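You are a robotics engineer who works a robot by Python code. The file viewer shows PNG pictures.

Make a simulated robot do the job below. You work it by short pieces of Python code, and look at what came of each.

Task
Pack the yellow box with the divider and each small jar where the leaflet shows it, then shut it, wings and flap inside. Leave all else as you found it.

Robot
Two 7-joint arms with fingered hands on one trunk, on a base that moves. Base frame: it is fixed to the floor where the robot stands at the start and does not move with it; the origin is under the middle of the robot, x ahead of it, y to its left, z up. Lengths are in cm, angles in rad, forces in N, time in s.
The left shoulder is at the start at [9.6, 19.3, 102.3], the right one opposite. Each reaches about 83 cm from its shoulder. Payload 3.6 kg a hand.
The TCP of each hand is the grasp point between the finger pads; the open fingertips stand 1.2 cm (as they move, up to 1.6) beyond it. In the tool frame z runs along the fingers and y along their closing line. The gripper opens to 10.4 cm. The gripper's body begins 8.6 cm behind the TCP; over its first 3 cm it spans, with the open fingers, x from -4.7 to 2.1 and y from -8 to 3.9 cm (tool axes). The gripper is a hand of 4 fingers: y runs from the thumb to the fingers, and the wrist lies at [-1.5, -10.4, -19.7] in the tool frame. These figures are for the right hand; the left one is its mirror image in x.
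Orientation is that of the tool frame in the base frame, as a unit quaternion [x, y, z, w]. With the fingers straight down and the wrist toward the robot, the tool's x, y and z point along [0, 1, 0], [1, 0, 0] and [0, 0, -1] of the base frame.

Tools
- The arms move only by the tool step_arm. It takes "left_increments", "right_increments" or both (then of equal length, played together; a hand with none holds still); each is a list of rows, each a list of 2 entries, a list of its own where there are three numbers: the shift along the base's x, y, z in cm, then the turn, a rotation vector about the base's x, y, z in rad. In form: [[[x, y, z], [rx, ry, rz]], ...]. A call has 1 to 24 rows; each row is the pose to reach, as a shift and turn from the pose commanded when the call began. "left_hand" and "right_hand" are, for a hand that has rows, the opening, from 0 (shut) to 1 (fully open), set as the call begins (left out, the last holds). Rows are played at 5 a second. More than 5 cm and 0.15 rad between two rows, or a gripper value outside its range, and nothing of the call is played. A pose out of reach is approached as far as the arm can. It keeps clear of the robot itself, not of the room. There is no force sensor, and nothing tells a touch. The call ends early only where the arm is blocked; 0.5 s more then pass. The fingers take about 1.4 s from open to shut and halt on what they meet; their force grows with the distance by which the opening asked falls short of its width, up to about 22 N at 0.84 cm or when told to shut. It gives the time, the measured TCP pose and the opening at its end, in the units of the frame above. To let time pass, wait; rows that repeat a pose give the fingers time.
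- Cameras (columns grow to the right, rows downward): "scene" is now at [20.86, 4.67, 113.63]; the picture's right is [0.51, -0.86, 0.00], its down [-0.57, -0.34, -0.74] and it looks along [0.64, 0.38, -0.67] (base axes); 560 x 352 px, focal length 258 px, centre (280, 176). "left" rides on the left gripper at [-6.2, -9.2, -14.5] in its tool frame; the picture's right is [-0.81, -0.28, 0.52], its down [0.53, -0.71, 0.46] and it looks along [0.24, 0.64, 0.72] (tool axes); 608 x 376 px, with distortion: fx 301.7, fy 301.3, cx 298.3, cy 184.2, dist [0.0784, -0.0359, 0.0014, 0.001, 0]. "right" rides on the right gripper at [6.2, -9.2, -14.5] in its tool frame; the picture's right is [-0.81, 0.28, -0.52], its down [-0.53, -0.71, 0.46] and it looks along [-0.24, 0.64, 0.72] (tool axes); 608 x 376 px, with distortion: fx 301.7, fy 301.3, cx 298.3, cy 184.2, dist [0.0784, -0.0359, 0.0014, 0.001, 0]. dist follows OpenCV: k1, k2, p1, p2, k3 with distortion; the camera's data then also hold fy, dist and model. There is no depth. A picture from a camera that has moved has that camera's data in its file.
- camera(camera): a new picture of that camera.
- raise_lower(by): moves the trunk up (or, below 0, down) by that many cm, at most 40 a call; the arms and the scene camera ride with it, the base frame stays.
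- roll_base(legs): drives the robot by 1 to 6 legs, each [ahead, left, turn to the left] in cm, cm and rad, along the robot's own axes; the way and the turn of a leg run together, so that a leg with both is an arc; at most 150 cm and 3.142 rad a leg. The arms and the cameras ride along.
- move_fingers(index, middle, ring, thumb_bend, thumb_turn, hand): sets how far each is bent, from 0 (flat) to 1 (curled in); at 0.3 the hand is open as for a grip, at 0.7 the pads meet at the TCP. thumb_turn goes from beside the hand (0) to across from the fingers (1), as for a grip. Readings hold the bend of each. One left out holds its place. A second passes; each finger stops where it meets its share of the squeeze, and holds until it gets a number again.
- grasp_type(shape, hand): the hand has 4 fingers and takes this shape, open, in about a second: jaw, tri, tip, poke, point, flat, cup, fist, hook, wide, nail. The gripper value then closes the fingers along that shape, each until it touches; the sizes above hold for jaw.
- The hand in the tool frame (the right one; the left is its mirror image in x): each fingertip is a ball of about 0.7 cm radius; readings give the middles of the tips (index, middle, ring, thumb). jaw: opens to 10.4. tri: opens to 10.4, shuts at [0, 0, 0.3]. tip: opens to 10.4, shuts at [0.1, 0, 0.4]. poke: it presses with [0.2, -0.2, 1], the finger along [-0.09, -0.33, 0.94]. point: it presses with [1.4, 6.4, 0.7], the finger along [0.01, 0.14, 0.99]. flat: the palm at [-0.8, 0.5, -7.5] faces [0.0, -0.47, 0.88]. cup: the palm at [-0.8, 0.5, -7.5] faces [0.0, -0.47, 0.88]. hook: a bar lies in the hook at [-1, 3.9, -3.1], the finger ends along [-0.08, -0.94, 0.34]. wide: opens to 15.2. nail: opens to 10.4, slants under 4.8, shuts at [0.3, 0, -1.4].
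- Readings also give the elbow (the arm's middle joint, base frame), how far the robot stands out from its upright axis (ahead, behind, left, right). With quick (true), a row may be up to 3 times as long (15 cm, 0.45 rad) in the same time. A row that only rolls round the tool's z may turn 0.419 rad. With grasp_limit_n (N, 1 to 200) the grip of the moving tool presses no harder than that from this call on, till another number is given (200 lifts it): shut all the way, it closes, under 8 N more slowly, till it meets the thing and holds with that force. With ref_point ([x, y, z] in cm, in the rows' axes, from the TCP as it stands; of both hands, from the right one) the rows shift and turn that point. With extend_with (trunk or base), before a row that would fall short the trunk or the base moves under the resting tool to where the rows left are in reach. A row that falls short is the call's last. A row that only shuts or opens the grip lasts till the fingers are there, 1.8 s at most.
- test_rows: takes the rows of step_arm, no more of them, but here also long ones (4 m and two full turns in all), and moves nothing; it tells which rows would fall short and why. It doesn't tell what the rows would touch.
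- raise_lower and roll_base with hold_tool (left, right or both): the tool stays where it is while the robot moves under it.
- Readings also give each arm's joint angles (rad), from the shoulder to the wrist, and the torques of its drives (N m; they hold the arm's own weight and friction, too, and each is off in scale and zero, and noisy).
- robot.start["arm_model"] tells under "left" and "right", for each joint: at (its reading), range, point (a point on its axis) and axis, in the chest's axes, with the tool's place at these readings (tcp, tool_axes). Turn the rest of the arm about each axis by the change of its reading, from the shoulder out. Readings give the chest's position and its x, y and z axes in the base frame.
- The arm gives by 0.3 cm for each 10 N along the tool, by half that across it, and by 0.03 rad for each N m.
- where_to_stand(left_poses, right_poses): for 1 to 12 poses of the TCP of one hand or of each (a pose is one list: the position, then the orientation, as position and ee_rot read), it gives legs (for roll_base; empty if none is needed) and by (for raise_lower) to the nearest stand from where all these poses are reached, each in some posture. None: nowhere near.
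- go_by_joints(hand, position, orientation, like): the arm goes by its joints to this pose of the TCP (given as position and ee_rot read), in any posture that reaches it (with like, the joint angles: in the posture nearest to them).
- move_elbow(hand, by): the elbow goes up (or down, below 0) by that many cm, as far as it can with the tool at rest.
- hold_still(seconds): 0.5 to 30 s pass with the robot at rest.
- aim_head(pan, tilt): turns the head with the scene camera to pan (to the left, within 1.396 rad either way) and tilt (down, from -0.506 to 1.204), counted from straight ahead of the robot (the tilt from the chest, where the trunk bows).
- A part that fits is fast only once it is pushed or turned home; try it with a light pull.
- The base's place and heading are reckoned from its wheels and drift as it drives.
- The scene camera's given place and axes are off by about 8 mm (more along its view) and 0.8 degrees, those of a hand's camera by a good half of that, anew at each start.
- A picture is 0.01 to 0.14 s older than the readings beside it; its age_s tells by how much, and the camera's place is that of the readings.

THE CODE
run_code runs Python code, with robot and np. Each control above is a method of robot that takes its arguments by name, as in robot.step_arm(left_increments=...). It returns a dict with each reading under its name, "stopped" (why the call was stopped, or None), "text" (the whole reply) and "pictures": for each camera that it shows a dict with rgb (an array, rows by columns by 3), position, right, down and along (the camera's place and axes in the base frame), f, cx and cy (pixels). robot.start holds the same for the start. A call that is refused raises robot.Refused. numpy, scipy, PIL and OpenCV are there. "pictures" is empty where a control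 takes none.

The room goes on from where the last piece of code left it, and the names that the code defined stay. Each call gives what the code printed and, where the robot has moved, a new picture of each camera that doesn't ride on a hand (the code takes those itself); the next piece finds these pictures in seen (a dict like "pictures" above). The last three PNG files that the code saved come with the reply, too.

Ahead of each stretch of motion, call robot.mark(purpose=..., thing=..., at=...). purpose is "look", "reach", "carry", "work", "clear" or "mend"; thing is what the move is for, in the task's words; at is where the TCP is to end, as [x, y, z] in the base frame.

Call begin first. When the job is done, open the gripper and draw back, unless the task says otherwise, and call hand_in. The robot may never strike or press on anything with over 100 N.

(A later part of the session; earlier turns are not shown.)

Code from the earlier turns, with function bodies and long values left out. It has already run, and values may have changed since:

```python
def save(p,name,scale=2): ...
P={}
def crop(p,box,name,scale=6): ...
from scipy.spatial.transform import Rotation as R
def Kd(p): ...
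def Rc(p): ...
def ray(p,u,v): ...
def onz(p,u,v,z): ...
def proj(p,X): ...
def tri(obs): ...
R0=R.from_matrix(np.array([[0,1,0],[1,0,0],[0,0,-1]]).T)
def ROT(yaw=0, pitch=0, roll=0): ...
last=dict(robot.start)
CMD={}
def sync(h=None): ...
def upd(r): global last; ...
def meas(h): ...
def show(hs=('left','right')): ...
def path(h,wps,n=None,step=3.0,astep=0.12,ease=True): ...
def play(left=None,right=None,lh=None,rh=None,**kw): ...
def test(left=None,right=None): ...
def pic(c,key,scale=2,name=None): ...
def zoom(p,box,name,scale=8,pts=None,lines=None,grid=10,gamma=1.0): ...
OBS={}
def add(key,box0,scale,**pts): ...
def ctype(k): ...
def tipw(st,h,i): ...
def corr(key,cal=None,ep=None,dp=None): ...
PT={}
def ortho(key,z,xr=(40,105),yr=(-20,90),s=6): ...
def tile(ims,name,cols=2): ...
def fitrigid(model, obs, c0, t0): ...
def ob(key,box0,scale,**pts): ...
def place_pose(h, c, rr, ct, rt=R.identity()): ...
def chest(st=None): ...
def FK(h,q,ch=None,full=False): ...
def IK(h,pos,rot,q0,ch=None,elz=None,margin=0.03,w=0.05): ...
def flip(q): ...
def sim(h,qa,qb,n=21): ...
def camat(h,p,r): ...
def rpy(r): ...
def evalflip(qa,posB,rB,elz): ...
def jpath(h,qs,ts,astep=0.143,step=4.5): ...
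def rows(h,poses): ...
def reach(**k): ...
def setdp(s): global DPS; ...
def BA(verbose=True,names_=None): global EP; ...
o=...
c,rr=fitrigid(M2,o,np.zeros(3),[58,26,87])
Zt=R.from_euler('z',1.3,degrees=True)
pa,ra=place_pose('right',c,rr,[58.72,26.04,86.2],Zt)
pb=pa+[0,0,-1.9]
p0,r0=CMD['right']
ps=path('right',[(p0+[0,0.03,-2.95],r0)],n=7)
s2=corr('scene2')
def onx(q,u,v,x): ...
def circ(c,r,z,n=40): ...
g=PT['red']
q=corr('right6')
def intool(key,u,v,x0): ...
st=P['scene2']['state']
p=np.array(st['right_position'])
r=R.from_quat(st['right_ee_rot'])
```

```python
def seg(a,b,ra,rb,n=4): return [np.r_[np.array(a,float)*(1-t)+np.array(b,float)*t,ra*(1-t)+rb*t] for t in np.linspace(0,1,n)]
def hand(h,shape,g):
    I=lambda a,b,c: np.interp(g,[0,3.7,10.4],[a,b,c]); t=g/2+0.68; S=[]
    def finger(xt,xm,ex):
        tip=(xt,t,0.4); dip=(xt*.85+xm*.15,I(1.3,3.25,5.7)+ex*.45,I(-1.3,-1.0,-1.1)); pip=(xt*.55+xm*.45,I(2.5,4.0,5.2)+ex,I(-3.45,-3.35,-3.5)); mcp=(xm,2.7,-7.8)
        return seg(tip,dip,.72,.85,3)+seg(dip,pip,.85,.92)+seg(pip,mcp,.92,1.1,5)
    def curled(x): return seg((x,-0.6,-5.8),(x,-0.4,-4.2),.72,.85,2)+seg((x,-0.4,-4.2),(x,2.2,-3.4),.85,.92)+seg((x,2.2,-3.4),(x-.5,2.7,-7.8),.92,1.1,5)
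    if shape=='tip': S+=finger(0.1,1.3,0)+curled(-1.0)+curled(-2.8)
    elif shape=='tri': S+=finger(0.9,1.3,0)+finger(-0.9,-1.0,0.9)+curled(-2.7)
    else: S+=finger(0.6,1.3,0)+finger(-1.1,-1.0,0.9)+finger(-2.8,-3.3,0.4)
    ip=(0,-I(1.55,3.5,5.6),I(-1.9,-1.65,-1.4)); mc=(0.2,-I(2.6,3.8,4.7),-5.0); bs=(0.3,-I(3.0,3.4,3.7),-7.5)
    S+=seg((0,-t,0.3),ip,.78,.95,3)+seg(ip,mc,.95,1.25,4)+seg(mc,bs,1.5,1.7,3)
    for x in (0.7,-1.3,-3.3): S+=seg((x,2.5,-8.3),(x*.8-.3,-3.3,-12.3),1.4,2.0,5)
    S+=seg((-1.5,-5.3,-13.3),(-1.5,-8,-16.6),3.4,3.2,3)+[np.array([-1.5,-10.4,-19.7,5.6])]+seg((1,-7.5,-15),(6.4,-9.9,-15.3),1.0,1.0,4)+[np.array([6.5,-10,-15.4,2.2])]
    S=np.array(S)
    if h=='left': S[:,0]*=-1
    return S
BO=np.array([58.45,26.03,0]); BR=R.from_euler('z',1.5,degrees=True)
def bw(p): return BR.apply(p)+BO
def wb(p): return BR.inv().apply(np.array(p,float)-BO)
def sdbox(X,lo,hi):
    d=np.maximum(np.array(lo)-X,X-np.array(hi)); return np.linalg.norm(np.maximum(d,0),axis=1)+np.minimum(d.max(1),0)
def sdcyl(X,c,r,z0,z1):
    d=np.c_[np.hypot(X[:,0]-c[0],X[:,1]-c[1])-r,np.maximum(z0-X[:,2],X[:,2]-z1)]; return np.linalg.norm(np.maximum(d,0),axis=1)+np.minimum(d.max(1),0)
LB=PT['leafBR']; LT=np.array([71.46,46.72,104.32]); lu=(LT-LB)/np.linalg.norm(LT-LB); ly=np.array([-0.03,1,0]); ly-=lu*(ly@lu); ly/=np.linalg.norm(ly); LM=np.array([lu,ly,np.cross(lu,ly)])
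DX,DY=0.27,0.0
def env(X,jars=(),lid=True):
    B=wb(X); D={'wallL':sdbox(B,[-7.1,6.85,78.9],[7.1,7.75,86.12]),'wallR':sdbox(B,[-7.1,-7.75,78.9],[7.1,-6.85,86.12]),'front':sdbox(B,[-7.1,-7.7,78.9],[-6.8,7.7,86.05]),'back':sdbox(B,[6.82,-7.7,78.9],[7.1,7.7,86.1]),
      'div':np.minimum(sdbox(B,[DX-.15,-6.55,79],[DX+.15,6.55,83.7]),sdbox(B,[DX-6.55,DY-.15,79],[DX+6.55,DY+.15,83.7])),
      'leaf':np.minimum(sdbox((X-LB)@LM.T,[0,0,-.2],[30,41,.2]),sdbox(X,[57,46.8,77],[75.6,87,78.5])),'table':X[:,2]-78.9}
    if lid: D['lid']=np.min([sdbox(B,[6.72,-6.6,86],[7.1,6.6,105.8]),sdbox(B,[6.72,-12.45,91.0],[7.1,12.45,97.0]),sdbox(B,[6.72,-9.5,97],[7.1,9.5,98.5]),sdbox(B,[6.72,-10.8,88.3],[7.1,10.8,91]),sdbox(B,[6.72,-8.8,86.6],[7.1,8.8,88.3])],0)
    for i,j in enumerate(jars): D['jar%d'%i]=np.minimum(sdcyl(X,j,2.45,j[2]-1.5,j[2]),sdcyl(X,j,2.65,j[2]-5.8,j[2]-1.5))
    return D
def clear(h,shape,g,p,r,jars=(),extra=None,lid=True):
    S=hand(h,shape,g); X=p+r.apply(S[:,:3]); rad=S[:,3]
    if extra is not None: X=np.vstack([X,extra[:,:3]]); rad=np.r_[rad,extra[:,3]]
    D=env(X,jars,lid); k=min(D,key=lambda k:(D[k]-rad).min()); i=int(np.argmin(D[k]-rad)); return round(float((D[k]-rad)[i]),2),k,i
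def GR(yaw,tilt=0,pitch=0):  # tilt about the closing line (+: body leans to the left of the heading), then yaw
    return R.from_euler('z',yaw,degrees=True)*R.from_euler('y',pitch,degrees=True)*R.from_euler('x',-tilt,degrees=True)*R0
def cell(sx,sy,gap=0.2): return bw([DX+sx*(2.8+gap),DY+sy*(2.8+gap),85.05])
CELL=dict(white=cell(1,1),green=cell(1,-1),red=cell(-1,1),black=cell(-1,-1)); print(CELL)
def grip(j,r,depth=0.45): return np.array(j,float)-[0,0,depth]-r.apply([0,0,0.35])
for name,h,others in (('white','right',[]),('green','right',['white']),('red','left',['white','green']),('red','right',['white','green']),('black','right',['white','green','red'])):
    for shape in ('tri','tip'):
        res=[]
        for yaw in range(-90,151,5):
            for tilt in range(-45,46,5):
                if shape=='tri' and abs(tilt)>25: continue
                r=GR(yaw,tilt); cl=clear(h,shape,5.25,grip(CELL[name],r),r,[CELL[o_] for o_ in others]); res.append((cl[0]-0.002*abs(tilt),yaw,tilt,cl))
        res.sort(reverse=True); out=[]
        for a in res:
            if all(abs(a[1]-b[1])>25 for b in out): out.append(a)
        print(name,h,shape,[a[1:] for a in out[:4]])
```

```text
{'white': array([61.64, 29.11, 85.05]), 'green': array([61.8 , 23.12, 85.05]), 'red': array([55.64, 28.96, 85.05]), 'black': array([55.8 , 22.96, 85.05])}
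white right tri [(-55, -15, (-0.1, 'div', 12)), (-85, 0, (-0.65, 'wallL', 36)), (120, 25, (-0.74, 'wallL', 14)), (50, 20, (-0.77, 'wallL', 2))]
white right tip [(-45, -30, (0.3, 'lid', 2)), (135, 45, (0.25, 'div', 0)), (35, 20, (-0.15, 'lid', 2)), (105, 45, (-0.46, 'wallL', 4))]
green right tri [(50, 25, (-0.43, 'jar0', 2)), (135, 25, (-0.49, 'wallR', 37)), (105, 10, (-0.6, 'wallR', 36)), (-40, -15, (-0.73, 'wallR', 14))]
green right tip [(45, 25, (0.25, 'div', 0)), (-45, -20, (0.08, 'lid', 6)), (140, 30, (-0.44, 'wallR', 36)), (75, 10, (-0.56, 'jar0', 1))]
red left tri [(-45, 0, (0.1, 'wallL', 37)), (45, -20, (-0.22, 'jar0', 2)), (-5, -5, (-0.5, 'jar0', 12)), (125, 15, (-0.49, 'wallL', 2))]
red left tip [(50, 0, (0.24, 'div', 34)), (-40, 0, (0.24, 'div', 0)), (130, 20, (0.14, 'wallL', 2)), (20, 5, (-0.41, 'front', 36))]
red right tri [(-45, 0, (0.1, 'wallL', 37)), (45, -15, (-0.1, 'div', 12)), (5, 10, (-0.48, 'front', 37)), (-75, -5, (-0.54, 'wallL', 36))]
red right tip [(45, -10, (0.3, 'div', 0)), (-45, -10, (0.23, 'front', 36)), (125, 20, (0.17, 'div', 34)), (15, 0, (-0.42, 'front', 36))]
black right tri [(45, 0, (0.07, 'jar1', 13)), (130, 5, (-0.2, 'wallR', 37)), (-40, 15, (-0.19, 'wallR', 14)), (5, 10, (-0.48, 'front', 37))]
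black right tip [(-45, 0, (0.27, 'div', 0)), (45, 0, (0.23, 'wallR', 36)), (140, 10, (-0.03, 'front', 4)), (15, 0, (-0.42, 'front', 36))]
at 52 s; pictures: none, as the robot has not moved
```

```python
JAR=dict(white=np.array([77.5,28.85,84.7]),green=PT['green'].copy(),red=PT['red'].copy(),black=PT['black'].copy())
for name,h,tilts,yp,others in (('green','right',(20,25,30),45,[]),('green','right',(-20,-25),-45,[]),('white','right',(-20,-25,-30,-35,-40),-45,['green']),('red','left',(-10,-5,0,5,10),-42,['white','green']),('red','left',(-10,0),48,['white','green']),('black','right',(0,),45,['white','green','red']),('black','right',(0,),-45,['white','green','red'])):
    for tilt in tilts:
        best=max((clear(h,'tip',5.25,grip(CELL[name],GR(y,tilt)),GR(y,tilt),[CELL[o_] for o_ in others]),y) for y in range(yp-10,yp+11,2))
        s=[]
        for yaw in range(-30,121,15):
            r=GR(yaw,tilt); s.append((yaw,clear(h,'tip',7.0,grip(JAR[name],r),r)[0]))
        print(name,h,tilt,'place',best,'pick',s)
for yaw in (30,45,60):
    r=GR(yaw,-30); p=grip(JAR['white'],r)
    print(yaw,robot.where_to_stand(right_poses=[list(map(float,p))+r.as_quat().tolist()])['text'])
    test(right=[(np.array([56,20,92.]),ROT(90)),(np.array([60,3,92.]),r),(np.array([75,5,92.]),r),(p,r)])
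```

```text
green right 20 place ((0.11, 'lid', 28), 53) pick [(-30, -1.66), (-15, -1.48), (0, -1.36), (15, -1.17), (30, -1.03), (45, -0.68), (60, -0.34), (75, 0.06), (90, 0.17), (105, 0.56), (120, 1.16)]
green right 25 place ((0.25, 'div', 0), 45) pick [(-30, -1.32), (-15, -1.32), (0, -1.37), (15, -1.12), (30, -0.64), (45, -0.35), (60, 0.07), (75, 0.01), (90, 0.17), (105, 0.59), (120, 1.21)]
green right 30 place ((0.25, 'div', 0), 45) pick [(-30, -1.74), (-15, -1.43), (0, -1.39), (15, -1.02), (30, -0.73), (45, -0.21), (60, -0.11), (75, -0.13), (90, 0.16), (105, 0.61), (120, 1.21)]
green right -20 place ((0.08, 'lid', 6), -45) pick [(-30, 2.62), (-15, 2.01), (0, 1.25), (15, 0.44), (30, -0.37), (45, -0.95), (60, -1.22), (75, -1.5), (90, -1.65), (105, -1.34), (120, -1.72)]
green right -25 place ((-0.22, 'wallR', 28), -37) pick [(-30, 2.63), (-15, 2.59), (0, 1.84), (15, 1.04), (30, 0.23), (45, -0.42), (60, -0.78), (75, -1.18), (90, -1.33), (105, -1.37), (120, -1.52)]
white right -20 place ((0.24, 'div', 0), -49) pick [(-30, -4.81), (-15, -5.68), (0, -4.2), (15, -1.47), (30, 0.69), (45, 2.07), (60, 3.98), (75, 4.62), (90, 4.62), (105, 4.62), (120, 4.62)]
white right -25 place ((0.28, 'div', 0), -47) pick [(-30, -3.99), (-15, -5.23), (0, -4.1), (15, -0.4), (30, 1.39), (45, 3.09), (60, 4.62), (75, 4.62), (90, 4.62), (105, 4.62), (120, 4.62)]
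white right -30 place ((0.3, 'lid', 2), -45) pick [(-30, -3.21), (-15, -4.81), (0, -3.09), (15, -0.22), (30, 2.1), (45, 4.11), (60, 4.61), (75, 4.61), (90, 4.61), (105, 4.61), (120, 4.61)]
white right -35 place ((0.17, 'jar0', 28), -53) pick [(-30, -3.05), (-15, -4.37), (0, -3.65), (15, 0.03), (30, 2.8), (45, 4.61), (60, 4.61), (75, 4.61), (90, 4.61), (105, 4.61), (120, 4.61)]
white right -40 place ((-0.04, 'jar0', 28), -55) pick [(-30, -2.69), (-15, -4.03), (0, -3.53), (15, -0.01), (30, 3.5), (45, 4.61), (60, 4.61), (75, 4.61), (90, 4.61), (105, 4.61), (120, 4.61)]
red left -10 place ((0.18, 'front', 36), -44) pick [(-30, 0.28), (-15, -0.41), (0, -1.51), (15, -2.43), (30, -2.5), (45, -4.93), (60, -4.21), (75, -1.52), (90, 1.24), (105, 2.67), (120, 2.66)]
red left -5 place ((0.22, 'front', 36), -42) pick [(-30, -0.41), (-15, 0.56), (0, -0.4), (15, -1.66), (30, -2.4), (45, -3.51), (60, -5.71), (75, -3.2), (90, -0.51), (105, 1.73), (120, 1.81)]
red left 0 place ((0.24, 'div', 0), -40) pick [(-30, -1.58), (-15, -0.22), (0, 0.51), (15, -0.64), (30, -2.0), (45, -2.51), (60, -4.37), (75, -4.88), (90, -2.26), (105, 0.48), (120, 0.92)]
red left 5 place ((0.21, 'wallL', 36), -40) pick [(-30, -2.77), (-15, -1.33), (0, -0.58), (15, 0.27), (30, -1.34), (45, -2.4), (60, -2.72), (75, -5.03), (90, -4.0), (105, -1.21), (120, 0.06)]
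red left 10 place ((0.2, 'div', 0), -36) pick [(-30, -3.55), (-15, -2.3), (0, -1.64), (15, -0.62), (30, -0.63), (45, -1.82), (60, -2.72), (75, -3.38), (90, -5.72), (105, -2.88), (120, -0.72)]
red left -10 place ((0.26, 'div', 0), 48) pick [(-30, 0.28), (-15, -0.41), (0, -1.51), (15, -2.43), (30, -2.5), (45, -4.93), (60, -4.21), (75, -1.52), (90, 1.24), (105, 2.67), (120, 2.66)]
red left 0 place ((0.27, 'div', 0), 48) pick [(-30, -1.58), (-15, -0.22), (0, 0.51), (15, -0.64), (30, -2.0), (45, -2.51), (60, -4.37), (75, -4.88), (90, -2.26), (105, 0.48), (120, 0.92)]
black right 0 place ((0.24, 'div', 0), 43) pick [(-30, 4.52), (-15, 4.52), (0, 4.52), (15, 4.52), (30, 4.52), (45, 4.52), (60, 4.52), (75, 4.52), (90, 4.52), (105, 4.52), (120, 4.52)]
black right 0 place ((0.27, 'div', 0), -45) pick [(-30, 4.52), (-15, 4.52), (0, 4.52), (15, 4.52), (30, 4.52), (45, 4.52), (60, 4.52), (75, 4.52), (90, 4.52), (105, 4.52), (120, 4.52)]
30 legs: [[7.5, 7.5, 0.0]]
by: -10.0
every row is in reach
right fingertips at the last pose, as now bent (base frame): [[77.7, 29.7, 84.6], [78.5, 28.3, 83.8], [80.1, 23.7, 89.0], [77.0, 28.4, 84.3]]
45 legs: [[7.5, 0.0, 0.0], [0.0, 0.0, 0.262]]
by: -10.0
right hand would fall short: row 3, 4 (row 3: the arm is stretched; short by 0.9 cm and 0.0 rad; the last pose is in reach with the trunk moved by -10.0 cm; with extend_with the robot looks for a place from which the rows are in reach)
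right fingertips at the last pose, as now bent (base frame): [[77.5, 29.7, 84.6], [78.6, 28.5, 83.8], [81.3, 24.5, 89.0], [77.2, 28.2, 84.3]]
60 legs: [[7.5, 0.0, 0.0], [0.0, 0.0, 0.524]]
by: -10.0
right hand would fall short: row 3, 4 (row 3: the arm is stretched; short by 4.5 cm and 0.0 rad; no clear posture reaches the last pose from here; it does with the base 10.0 cm ahead and 0.0 to the left and the trunk moved by -15.0; it does with the tool turned by [0.087, -0.489, -0.192] rad about the base axes; with extend_with the robot looks for a place from which the rows are in reach)
right fingertips at the last pose, as now bent (base frame): [[77.2, 29.7, 84.6], [78.6, 28.8, 83.8], [82.3, 25.6, 89.0], [77.3, 28.1, 84.3]]
at 52 s; pictures: scene
```

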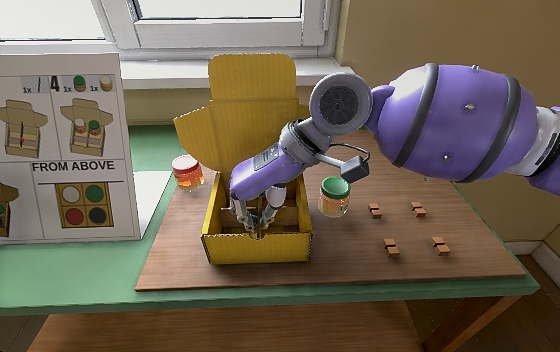

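```python
for x in (85,90,95,100,105,110):
    print(x,robot.where_to_stand(right_poses=[[x,5,86]+R0.as_quat().tolist()],left_poses=[[x,42,86]+R0.as_quat().tolist()])['text'].replace('\n',' '))
def armballs(h,q,ch=None):
    p,r,pts,ax=FK(h,q,ch,True); sh,el,wr=pts[1],pts[3],pts[5]; u=(el-wr)/np.linalg.norm(el-wr)
    S=[np.r_[wr+u*d,rad] for d,rad in ((5,5),(8,6),(11,6.3),(14,6.2),(17,5.5),(21,4.8),(25,5),(29,6))]+seg(el,sh,6,6,5)
    return np.array(S)
def shifted(dx,dy,dyaw):
    cp,cr=chest(); b=np.array(last['robot x, y, heading'][:2]+[0]); Z=R.from_euler('z',dyaw,degrees=True)
    return Z.apply(cp-b)+b+[dx,dy,0],Z.as_matrix()@cr
qn=np.array(last['right_joint angles'])
for d in ((6,0,0),(6,-8,0),(6,0,15),(6,-8,15),(5,0,25),(5,-8,25),(0,-8,30)):
    ch=shifted(*d); out=[]
    for yaw,tilt in ((35,-30),(45,-30),(55,-30)):
        r=GR(yaw,tilt); p=grip(JAR['white'],r)
        q,e=IK('right',p,r,np.array([2.2,0.3,-1.5,0.8,2.0,-1.0,0]),ch,elz=103)
        A=armballs('right',q,ch); D=env(A[:,:3])
        out.append((yaw,round(e,1),round((D['lid']-A[:,3]).min(),1),q[3].round(2),q[4].round(2),q[5].round(2),q[6].round(2)))
    print(d,out)
```

```text
85 legs: [[7.5, 0.0, 0.0]] by: -10.0
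90 legs: [[7.5, 0.0, 0.0]] by: -10.0
95 legs: None by: None
100 legs: None by: None
105 legs: None by: None
110 legs: None by: None
(6, 0, 0) [(35, np.float64(0.0), np.float64(1.6), np.float64(1.14), np.float64(2.07), np.float64(-0.78), np.float64(0.14)), (45, np.float64(0.0), np.float64(1.9), np.float64(0.92), np.float64(2.31), np.float64(-0.93), np.float64(-0.2)), (55, np.float64(0.0), np.float64(1.1), np.float64(0.6), np.float64(2.54), np.float64(-1.15), np.float64(-0.51))]
(6, -8, 0) [(35, np.float64(0.0), np.float64(2.0), np.float64(0.98), np.float64(2.04), np.float64(-0.76), np.float64(0.22)), (45, np.float64(0.0), np.float64(2.1), np.float64(0.72), np.float64(2.34), np.float64(-0.91), np.float64(-0.18)), (55, np.float64(0.4), np.float64(0.6), np.float64(0.29), np.float64(2.83), np.float64(-1.16), np.float64(-0.55))]
(6, 0, 15) [(35, np.float64(0.0), np.float64(2.4), np.float64(1.45), np.float64(1.93), np.float64(-0.74), np.float64(0.31)), (45, np.float64(0.0), np.float64(3.3), np.float64(1.3), np.float64(2.16), np.float64(-0.85), np.float64(-0.03)), (55, np.float64(0.0), np.float64(3.4), np.float64(1.11), np.float64(2.33), np.float64(-1.01), np.float64(-0.31))]
(6, -8, 15) [(35, np.float64(0.0), np.float64(3.1), np.float64(1.35), np.float64(1.83), np.float64(-0.71), np.float64(0.46)), (45, np.float64(0.0), np.float64(4.0), np.float64(1.19), np.float64(2.11), np.float64(-0.8), np.float64(0.08)), (55, np.float64(0.0), np.float64(4.2), np.float64(0.99), np.float64(2.31), np.float64(-0.96), np.float64(-0.24))]
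(5, 0, 25) [(35, np.float64(0.0), np.float64(2.4), np.float64(1.55), np.float64(1.92), np.float64(-0.74), np.float64(0.31)), (45, np.float64(0.0), np.float64(3.3), np.float64(1.4), np.float64(2.15), np.float64(-0.85), np.float64(-0.03)), (55, np.float64(0.0), np.float64(3.6), np.float64(1.24), np.float64(2.31), np.float64(-1.0), np.float64(-0.29))]
(5, -8, 25) [(35, np.float64(0.0), np.float64(3.2), np.float64(1.48), np.float64(1.79), np.float64(-0.71), np.float64(0.49)), (45, np.float64(0.0), np.float64(4.3), np.float64(1.33), np.float64(2.07), np.float64(-0.79), np.float64(0.12)), (55, np.float64(0.0), np.float64(4.7), np.float64(1.15), np.float64(2.27), np.float64(-0.93), np.float64(-0.19))]
(0, -8, 30) [(35, np.float64(0.0), np.float64(2.2), np.float64(1.27), np.float64(1.97), np.float64(-0.75), np.float64(0.27)), (45, np.float64(0.0), np.float64(2.8), np.float64(1.09), np.float64(2.22), np.float64(-0.87), np.float64(-0.09)), (55, np.float64(0.0), np.float64(2.8), np.float64(0.86), np.float64(2.4), np.float64(-1.05), np.float64(-0.38))]
at 52 s; pictures: scene
```

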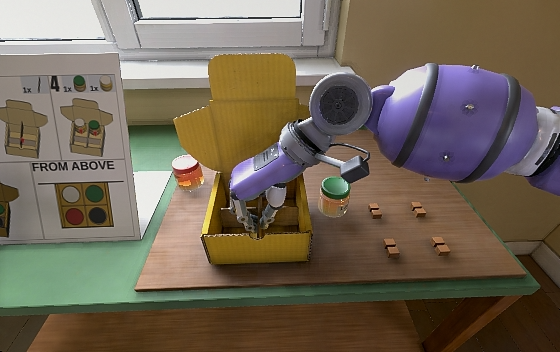

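```python
robot.mark(purpose='clear',thing='divider',at=[57,20,92])
p0,r0=CMD['right']
ps=[(p0,r0)]*2+path('right',[(p0+[0,0,6],r0),([57.5,19,92.5],GR(98,10))],step=2.2)
if reach(right=ps):
    play(right=ps,rh=0.16)
    robot.mark(purpose='reach',thing='small jar with the green lid',at=[62.8,12.8,84.5])
    upd(robot.grasp_type(shape='tip',hand='right')); show(['right'])
    pic('right','right18'); pic('scene','scene18',3)
```

```text
every row is in reach
right fingertips at the last pose, as now bent (base frame): [[56.8, 19.4, 92.0], [58.5, 19.6, 92.4], [59.0, 18.8, 99.5], [57.8, 18.3, 92.2]]
t 56.1 stopped None
right [57.7  19.06 92.71] rpy [-10.22   0.27  98.16] cmd [57.5 19.  92.5] gap 9.31 tip elbow [41.6, -15.05, 104.94] 
   q [2.281, 0.728, -1.349, 1.798, 1.941, -1.206, -0.7] tips [[-0.03, 5.82, 0.21], [-0.92, -0.28, -4.49], [-2.48, -0.66, -5.5], [0.02, -5.79, 0.21]]
at 56 s; pictures: scene, right18.png, scene18.png
```

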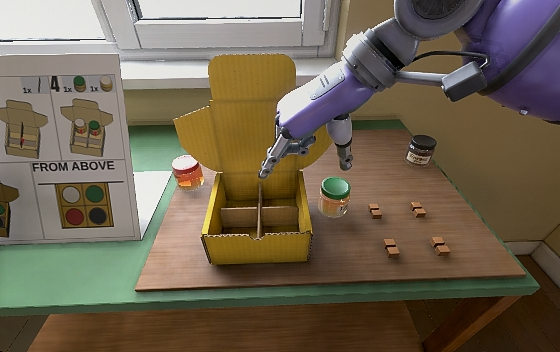

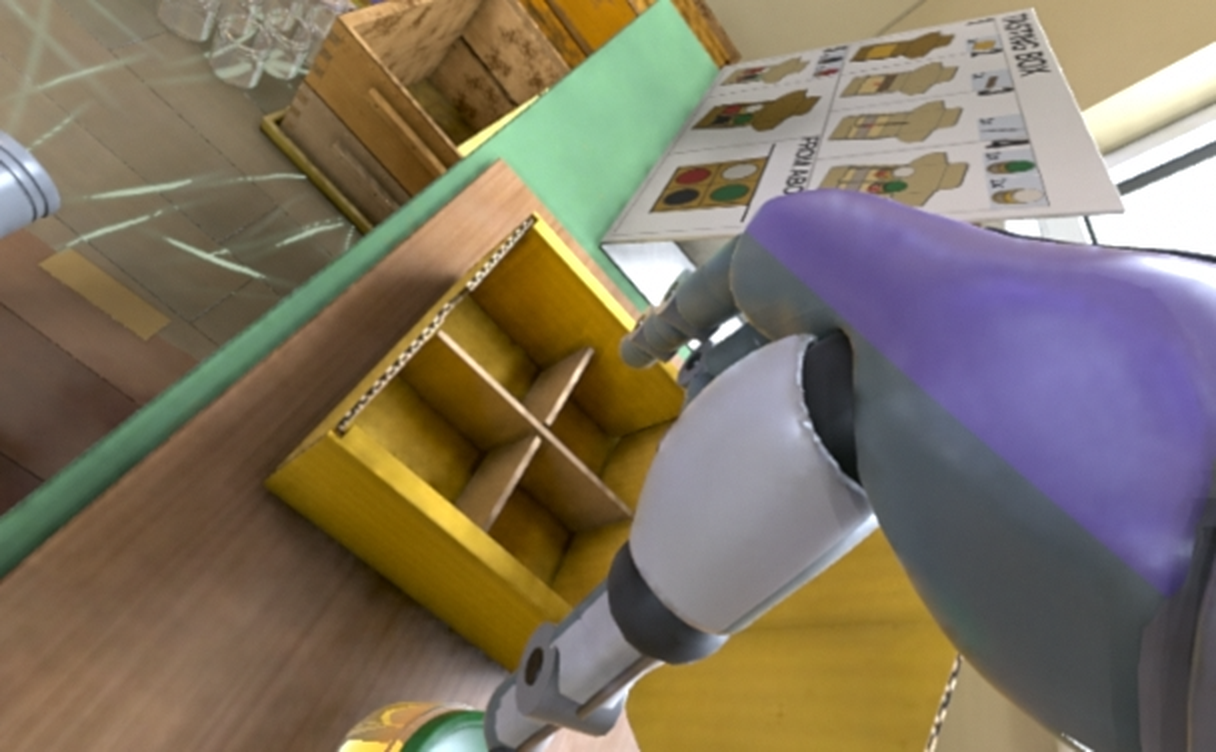

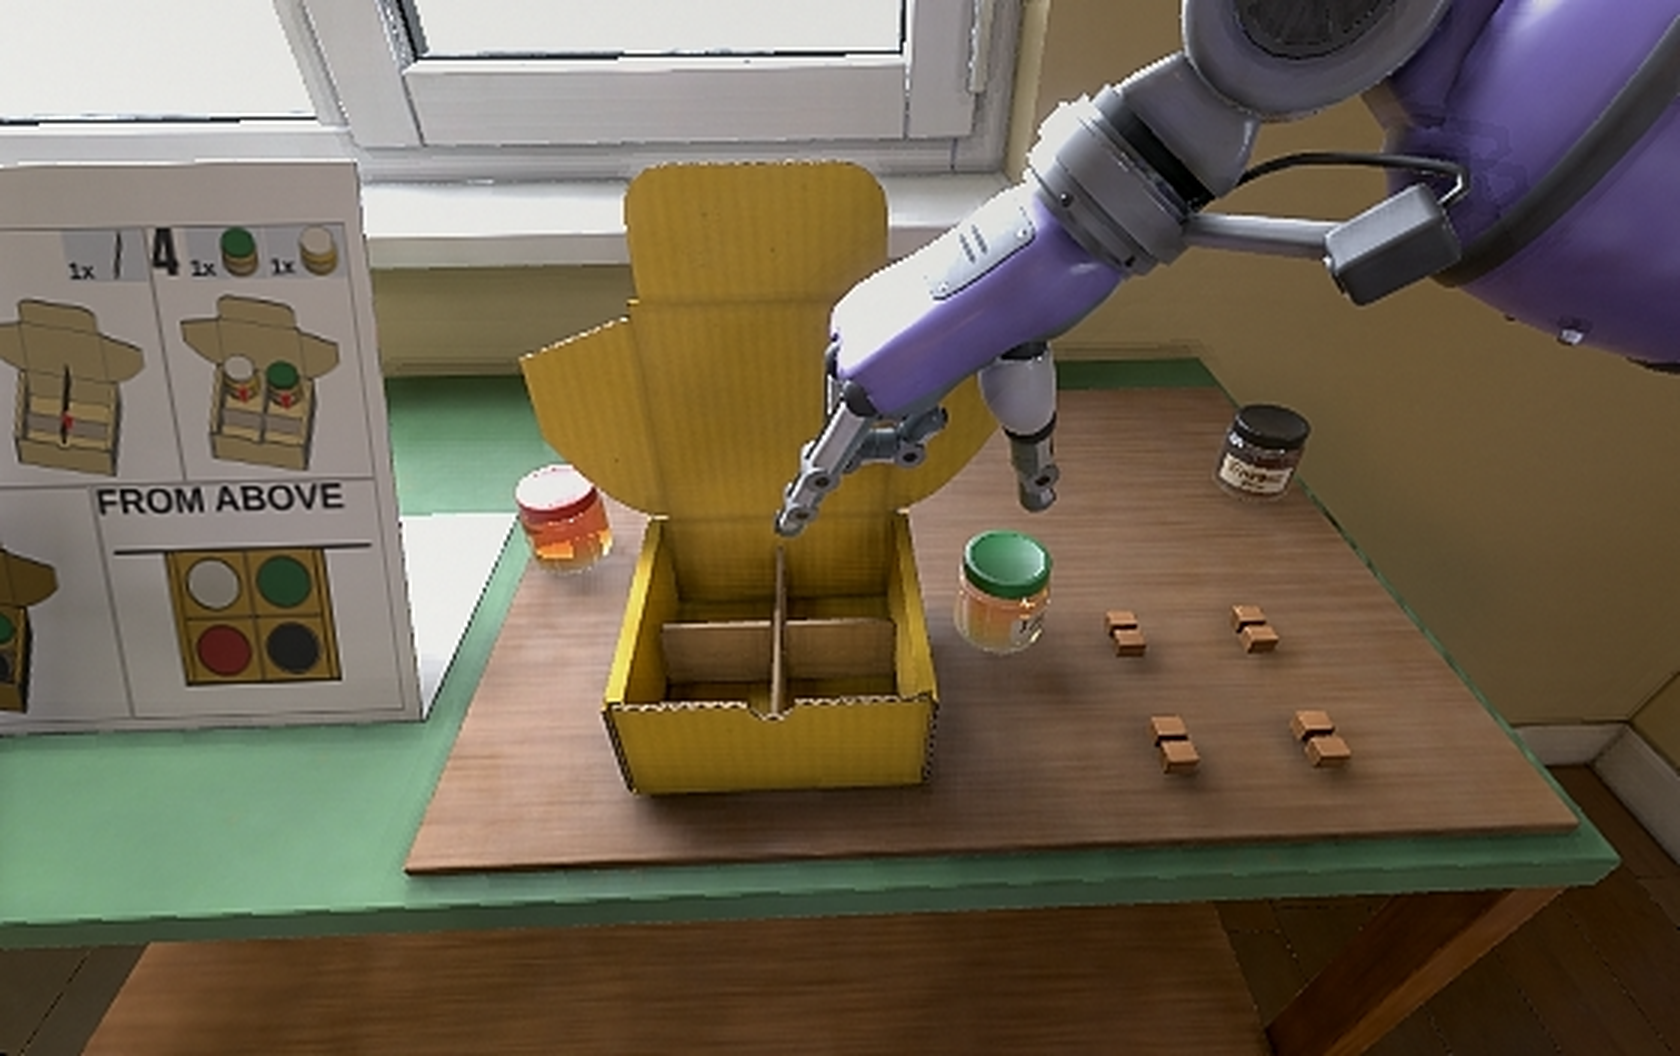

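```python
p0,r0=CMD['right']; CMD['right']=(p0+[0.12,0.03,0.11],r0)
zoom(P['right18'],(125,70,345,320),'a.png',5,gamma=0.8)
zoom(P['scene18'],(195,160,360,270),'b.png',9,gamma=0.7)
def plancheck(h,shape,g,ps,jars=(),lid=True,q0=None,ch=None):
    c=[clear(h,shape,g,p,r,jars,lid=lid) for p,r in ps]; i=int(np.argmin([a[0] for a in c])); print('min clearance',c[i],'row',i,'of',len(ps)); return c[i][0]
for yaw in (105,112,120):
    r=GR(yaw,25); pg=grip(JAR['green'],r)
    ps=path('right',[(pg+[-1.5,0.5,5.5],r),(pg+[-0.3,0,2],r),(pg,r)],step=2.0); plancheck('right','tip',6.8,ps); test(right=ps)
```

```text
min clearance (0.66, 'wallR', 2) row 7 of 8
every row is in reach
right fingertips at the last pose, as now bent (base frame): [[61.3, 18.3, 84.2], [61.7, 12.1, 89.0], [62.8, 12.0, 90.4], [64.3, 7.0, 84.3]]
min clearance (0.91, 'wallR', 2) row 7 of 8
every row is in reach
right fingertips at the last pose, as now bent (base frame): [[60.6, 18.1, 84.2], [61.7, 12.0, 89.0], [62.9, 12.0, 90.4], [65.0, 7.3, 84.3]]
min clearance (1.27, 'wallR', 2) row 8 of 9
every row is in reach
right fingertips at the last pose, as now bent (base frame): [[59.9, 17.7, 84.2], [61.8, 11.8, 89.0], [63.0, 12.0, 90.4], [65.7, 7.6, 84.3]]
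at 56 s; pictures: scene, a.png, b.png
```

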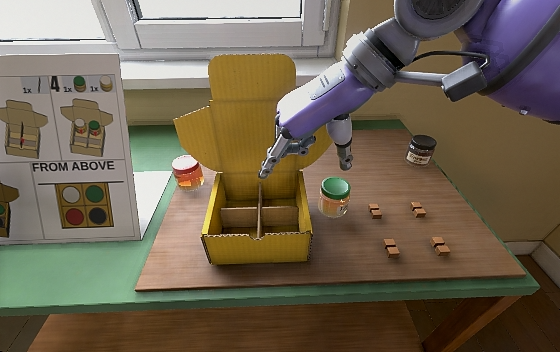

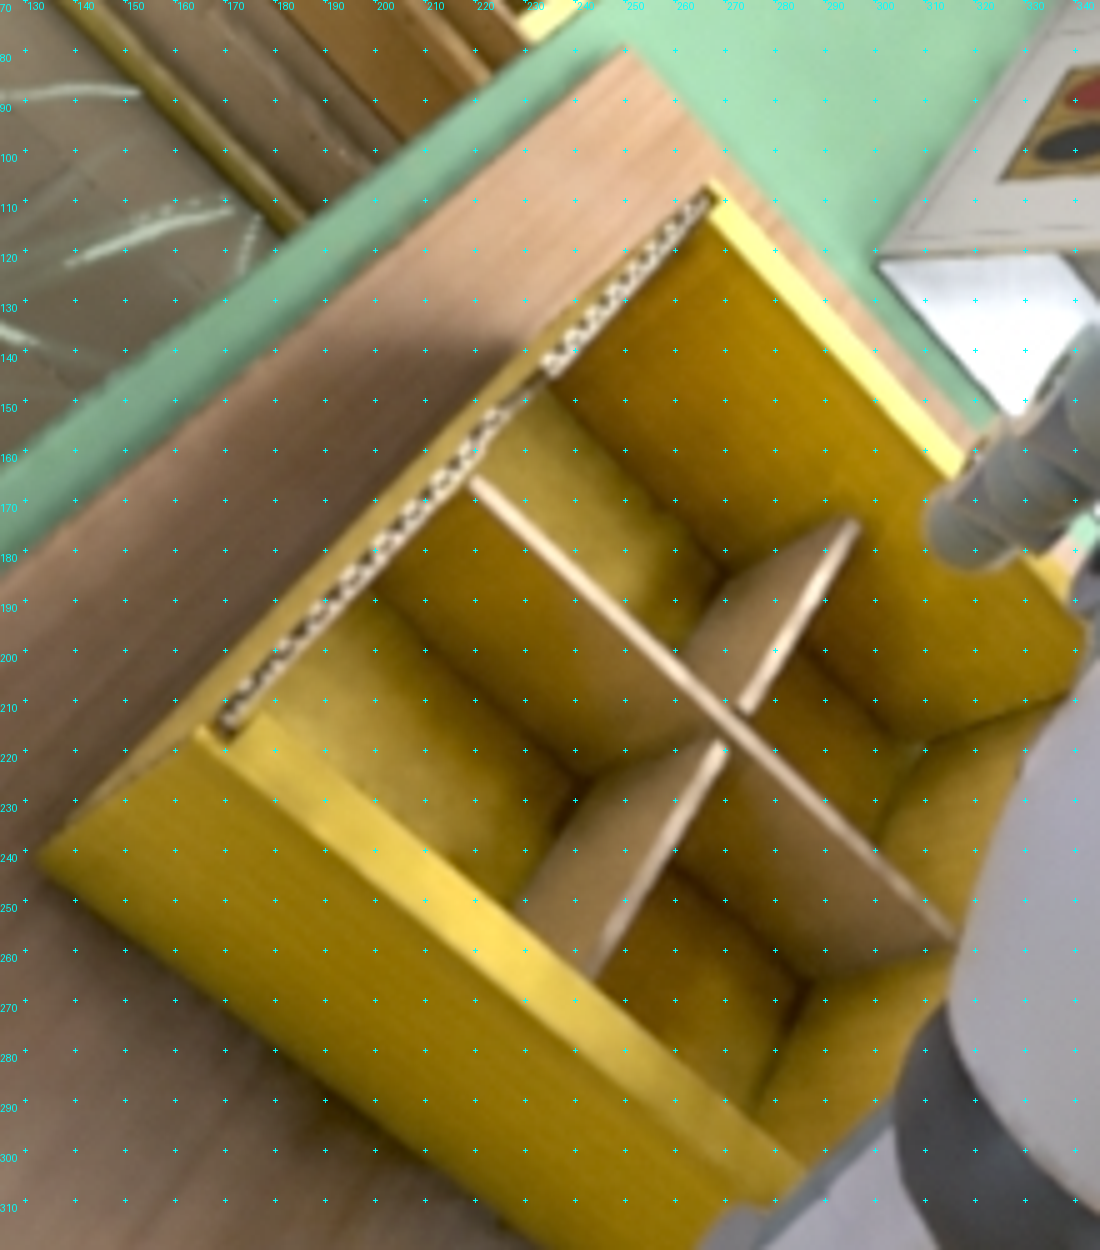

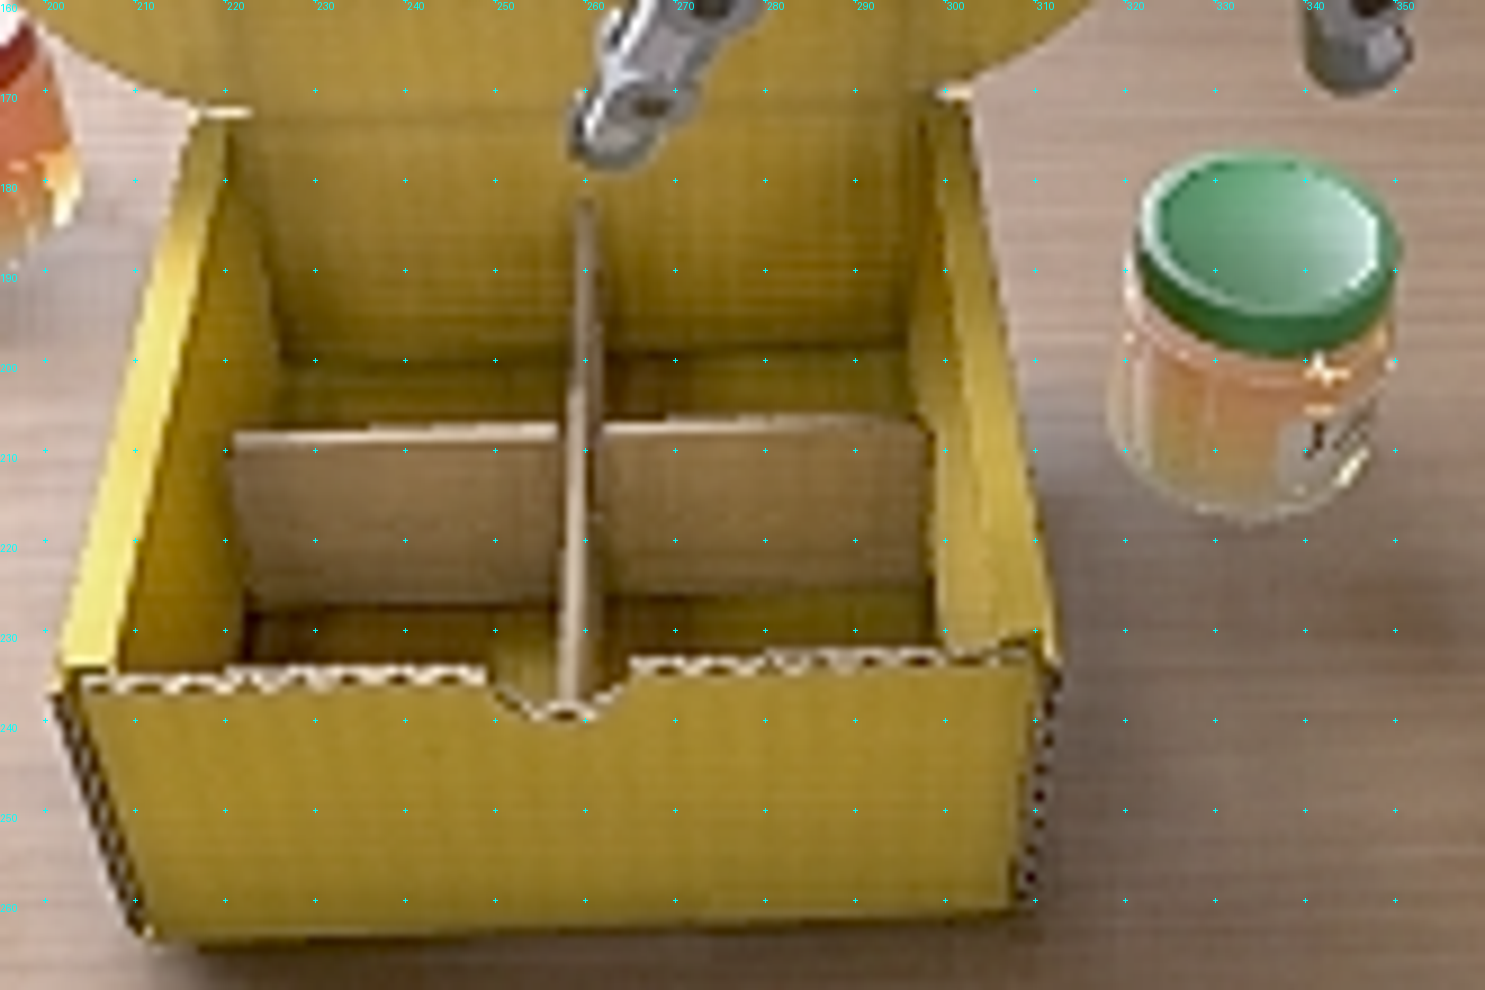

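```python
add('right18',(125,70),5,cross=(733,724),d1L=(852,526),wLfo=(711,180),wRfi=(263,713),wRfo=(196,730),boardFL=(627,43),leafBR=(873,263),wRbo=(770,1205))
add('scene18',(195,160),9,cross=(578,430),d1L=(238,438),wLfo=(55,670),wLfi=(112,666),wRfo=(1060,662),fbl=(148,941),fbr=(1015,908),notchL=(488,672),notchR=(632,666),wLbo=(193,117),wRbo=(968,100),green=(1266,232))
del OBS['right18','wRbo']
BA(False,['cross','d1L','green'])
zc=PT['cross'][2]; q=corr('right18'); s=corr('scene18')
print('s2 front',wb(onz(q,125+474/5,70+481/5,zc)),'back',wb(onz(q,125+955/5,70+940/5,zc)),'s1 right',wb(onz(q,125+605/5,70+945/5,zc)),'cross',wb(PT['cross']),'left',wb(PT['d1L']))
print('scene: s2 back',wb(onz(s,195+585/9,160+203/9,zc)),'s1 right',wb(onz(s,195+915/9,160+419/9,zc)))
print({n:wb(PT[n]).round(2).tolist() for n in ('wLfi','wRfi','notchL','notchR','hingeL','hingeR','floorBL','floorBR','wLbo','wRbo')})
JAR['green']=np.array([62.83,12.78,84.7])
r=GR(112,25); pg=grip(JAR['green'],r)
ps=path('right',[(pg+[-1.5,0.5,5.5],r),(pg+[-0.3,0,2],r),(pg,r)],step=1.8)
play(right=ps,rh=0.65); show(['right']); pic('right','right19'); pic('scene','scene19',3)
```

```text
rms 0.51 {'scene': [0.22, -0.44, -0.5, 0.66, 0.44, 0.53], 'left': [0.1, 0.08, -0.29, 0.25, -0.19, 0.6], 'right': [-0.01, 0.0, 0.61, -0.2, 0.25, -0.22]}
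big {('right0', 's1slot'): [-1.7, -0.1], ('right2', 'Rtip1'): [1.3, 1.2]}
cross [58.78 26.06 83.7 ] [0.11 0.11 0.2 ]
d1L [58.73 32.27 83.59] [0.12 0.13 0.19]
green [62.88 12.82 84.66] [0.09 0.06 0.14]
s2 front [-6.21  0.02 83.7 ] back [ 6.83 -0.08 83.7 ] s1 right [ 0.36 -5.07 83.7 ] cross [ 0.33  0.02 83.7 ] left [ 0.44  6.23 83.59]
scene: s2 back [ 6.66  0.01 83.7 ] s1 right [ 0.34 -6.19 83.7 ]
{'wLfi': [-6.59, 6.86, 86.02], 'wRfi': [-6.51, -6.87, 86.02], 'notchL': [-6.86, 1.08, 85.94], 'notchR': [-6.86, -1.12, 85.99], 'hingeL': [6.98, 6.52, 86.04], 'hingeR': [6.95, -6.64, 86.05], 'floorBL': [6.52, 6.56, 79.33], 'floorBR': [6.79, -6.74, 79.34], 'wLbo': [7.08, 7.7, 85.99], 'wRbo': [7.03, -7.78, 86.01]}
t 58.3 stopped None
right [62.66 12.83 84.45] rpy [-25.28   0.08 111.96] cmd [62.69 12.72 84.57] gap 6.63 tip elbow [38.41, -18.34, 99.24] 
   q [2.039, 0.883, -1.318, 1.721, 1.95, -1.093, -1.375] tips [[0.02, 3.99, 0.32], [-0.94, -0.37, -4.68], [-2.48, -0.66, -5.5], [-0.02, -4.27, 0.33]]
at 58 s; pictures: scene, right19.png, scene19.png
```

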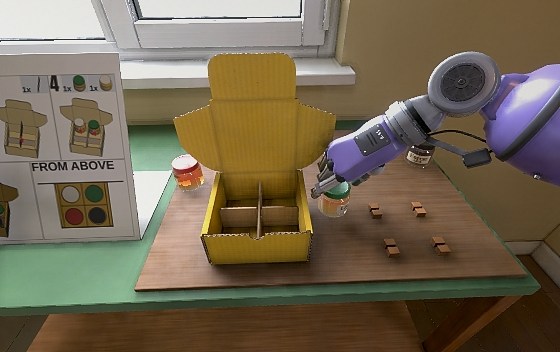

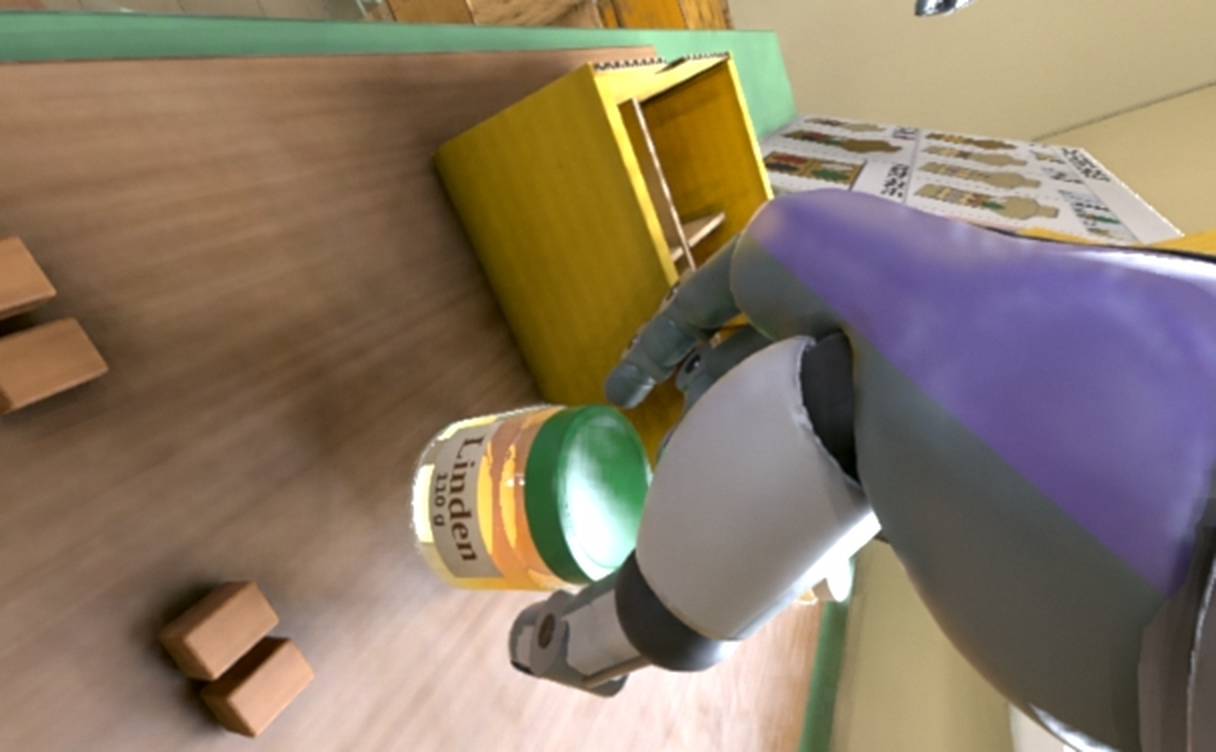

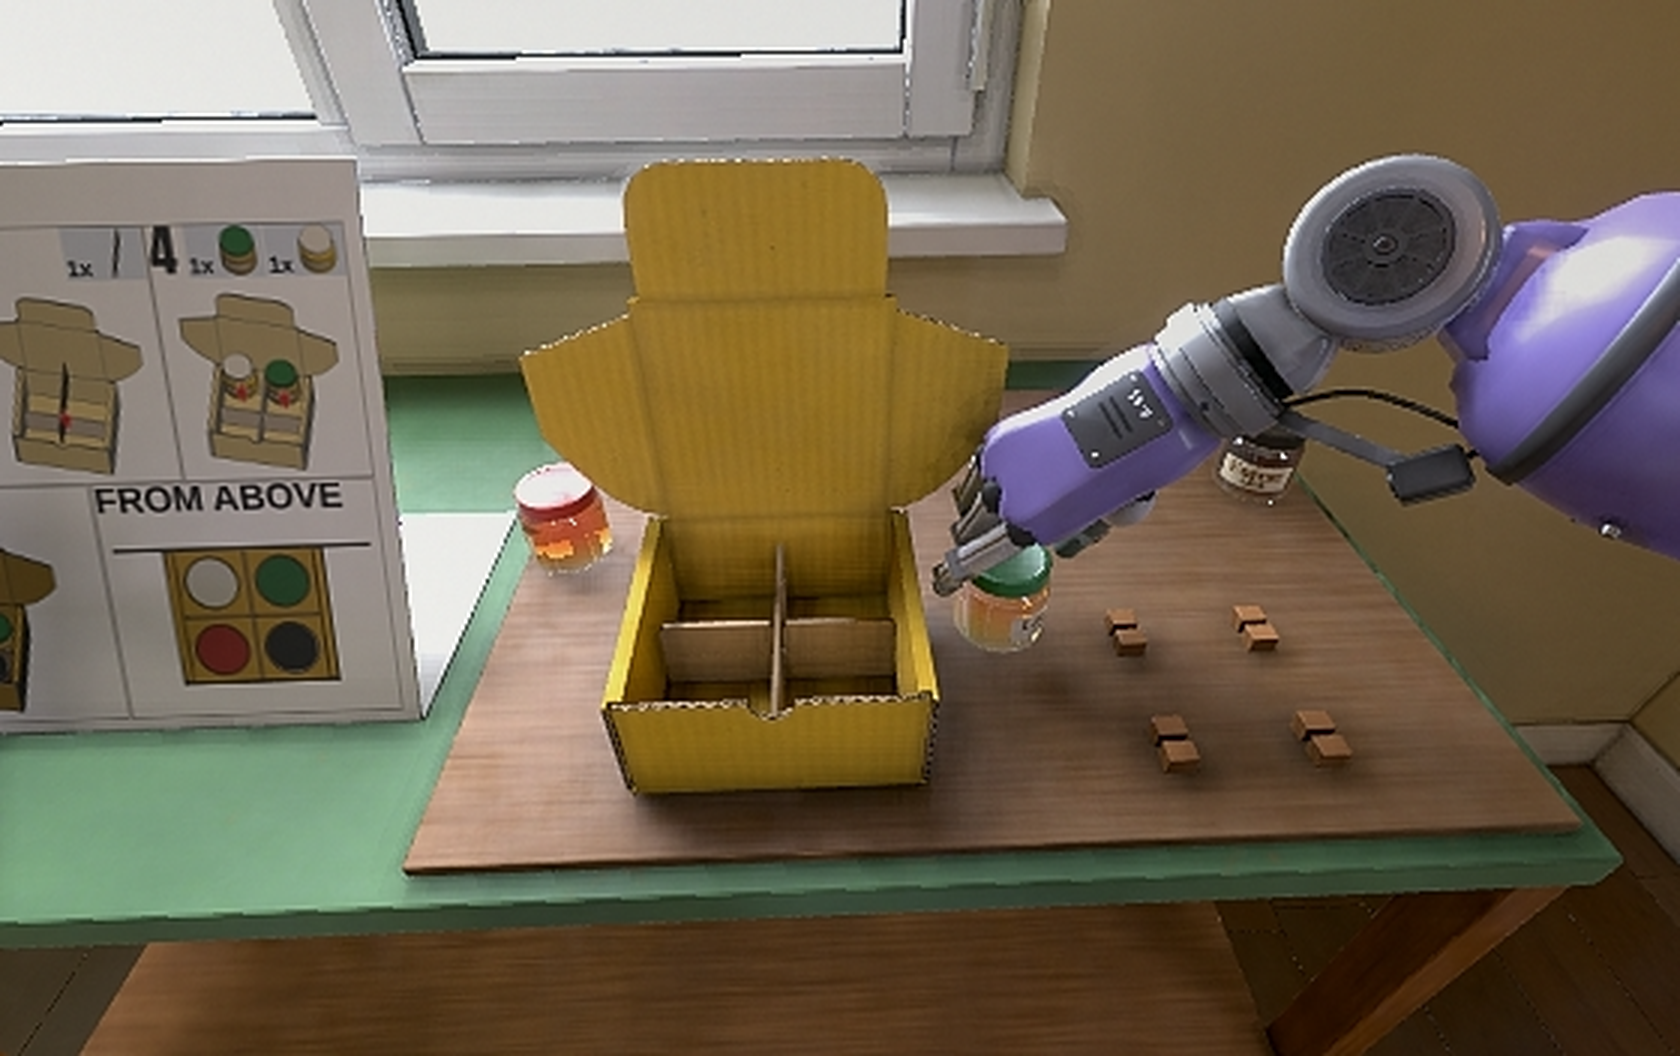

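```python
def jarlines(q,g,rot=None):
    L=[circ([0,0],2.45,-0.1),circ([0,0],2.45,-1.0),circ([0,0],2.65,-2.0),circ([0,0],2.6,-5.5)]
    return [proj(q,(rot.apply(l) if rot is not None else l)+g) for l in L]
def tipsw(key,h): return [tipw(P[key]['state'],h,i) for i in (0,3)]
q=corr('right19')
zoom(P['right19'],(195,150,375,350),'a.png',6,lines=jarlines(q,JAR['green']),pts=proj(q,tipsw('right19','right')),grid=10)
print(tipsw('right19','right'))
```

```text
[array([61.28, 16.57, 84.15]), array([64.4 ,  8.93, 84.17])]
at 58 s; pictures: a.png
```

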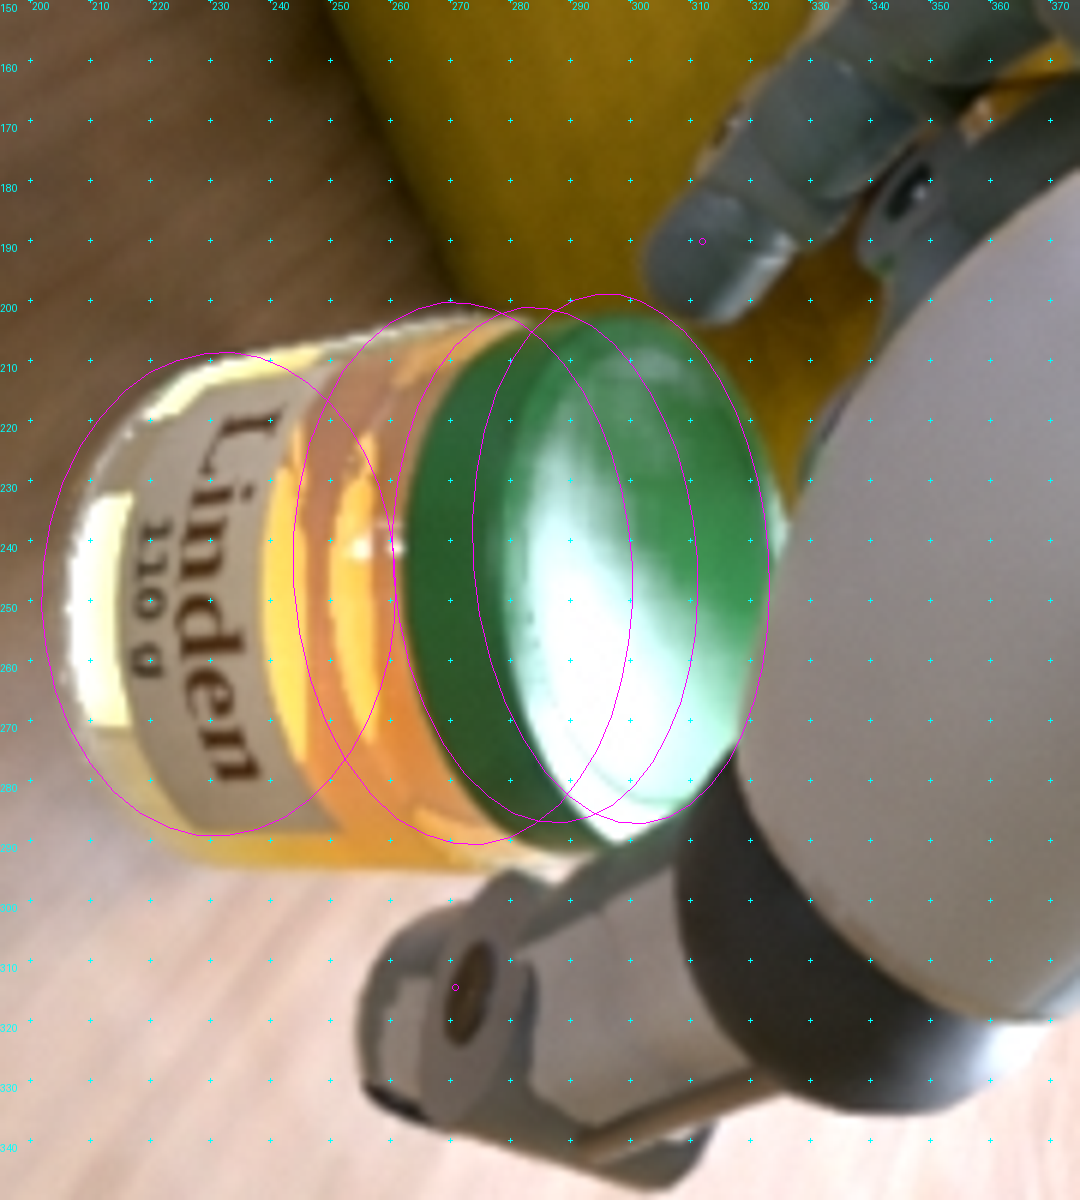

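```python
play(right=[CMD['right']],rh=0.0,grasp_limit_n=15); show(['right']); pic('right','right20')
DX,DY=0.31,0.0
CELL=dict(white=cell(1,1),green=cell(1,-1),red=cell(-1,1),black=cell(-1,-1))
robot.mark(purpose='carry',thing='small jar with the green lid',at=CELL['green'].round(1).tolist())
p0,r0=CMD['right']
play(right=path('right',[(p0+[-0.1,0,1.5],r0),(p0+[-0.8,0,3.5],r0)],step=1.2)); show(['right'])
pic('right','right21')
a=zoom(P['right20'],(195,150,375,350),'a.png',4); b=zoom(P['right21'],(195,150,375,350),'a.png',4); tile([a,b],'a.png')
```

```text
t 60.2 stopped None
right [62.66 12.84 84.49] rpy [-25.41  -0.01 111.98] cmd [62.69 12.72 84.57] gap 4.34 tip elbow [38.41, -18.34, 99.24] 
   q [2.039, 0.883, -1.318, 1.721, 1.95, -1.093, -1.375] tips [[0.08, 2.82, 0.42], [-0.9, -0.35, -5.43], [-2.58, -0.74, -6.24], [0.03, -3.07, 0.26]]
t 61.3 stopped None
right [61.92 12.59 87.79] rpy [-25.39   0.1  111.95] cmd [61.89 12.72 88.07] gap 4.32 tip elbow [37.99, -18.7, 100.83] 
   q [2.086, 0.899, -1.279, 1.754, 1.97, -1.147, -1.321] tips [[0.09, 2.95, 0.4], [-0.95, -0.22, -5.78], [-2.57, -0.42, -6.58], [0.12, -3.01, 0.35]]
at 61 s; pictures: scene, right20.png, right21.png, a.png
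```

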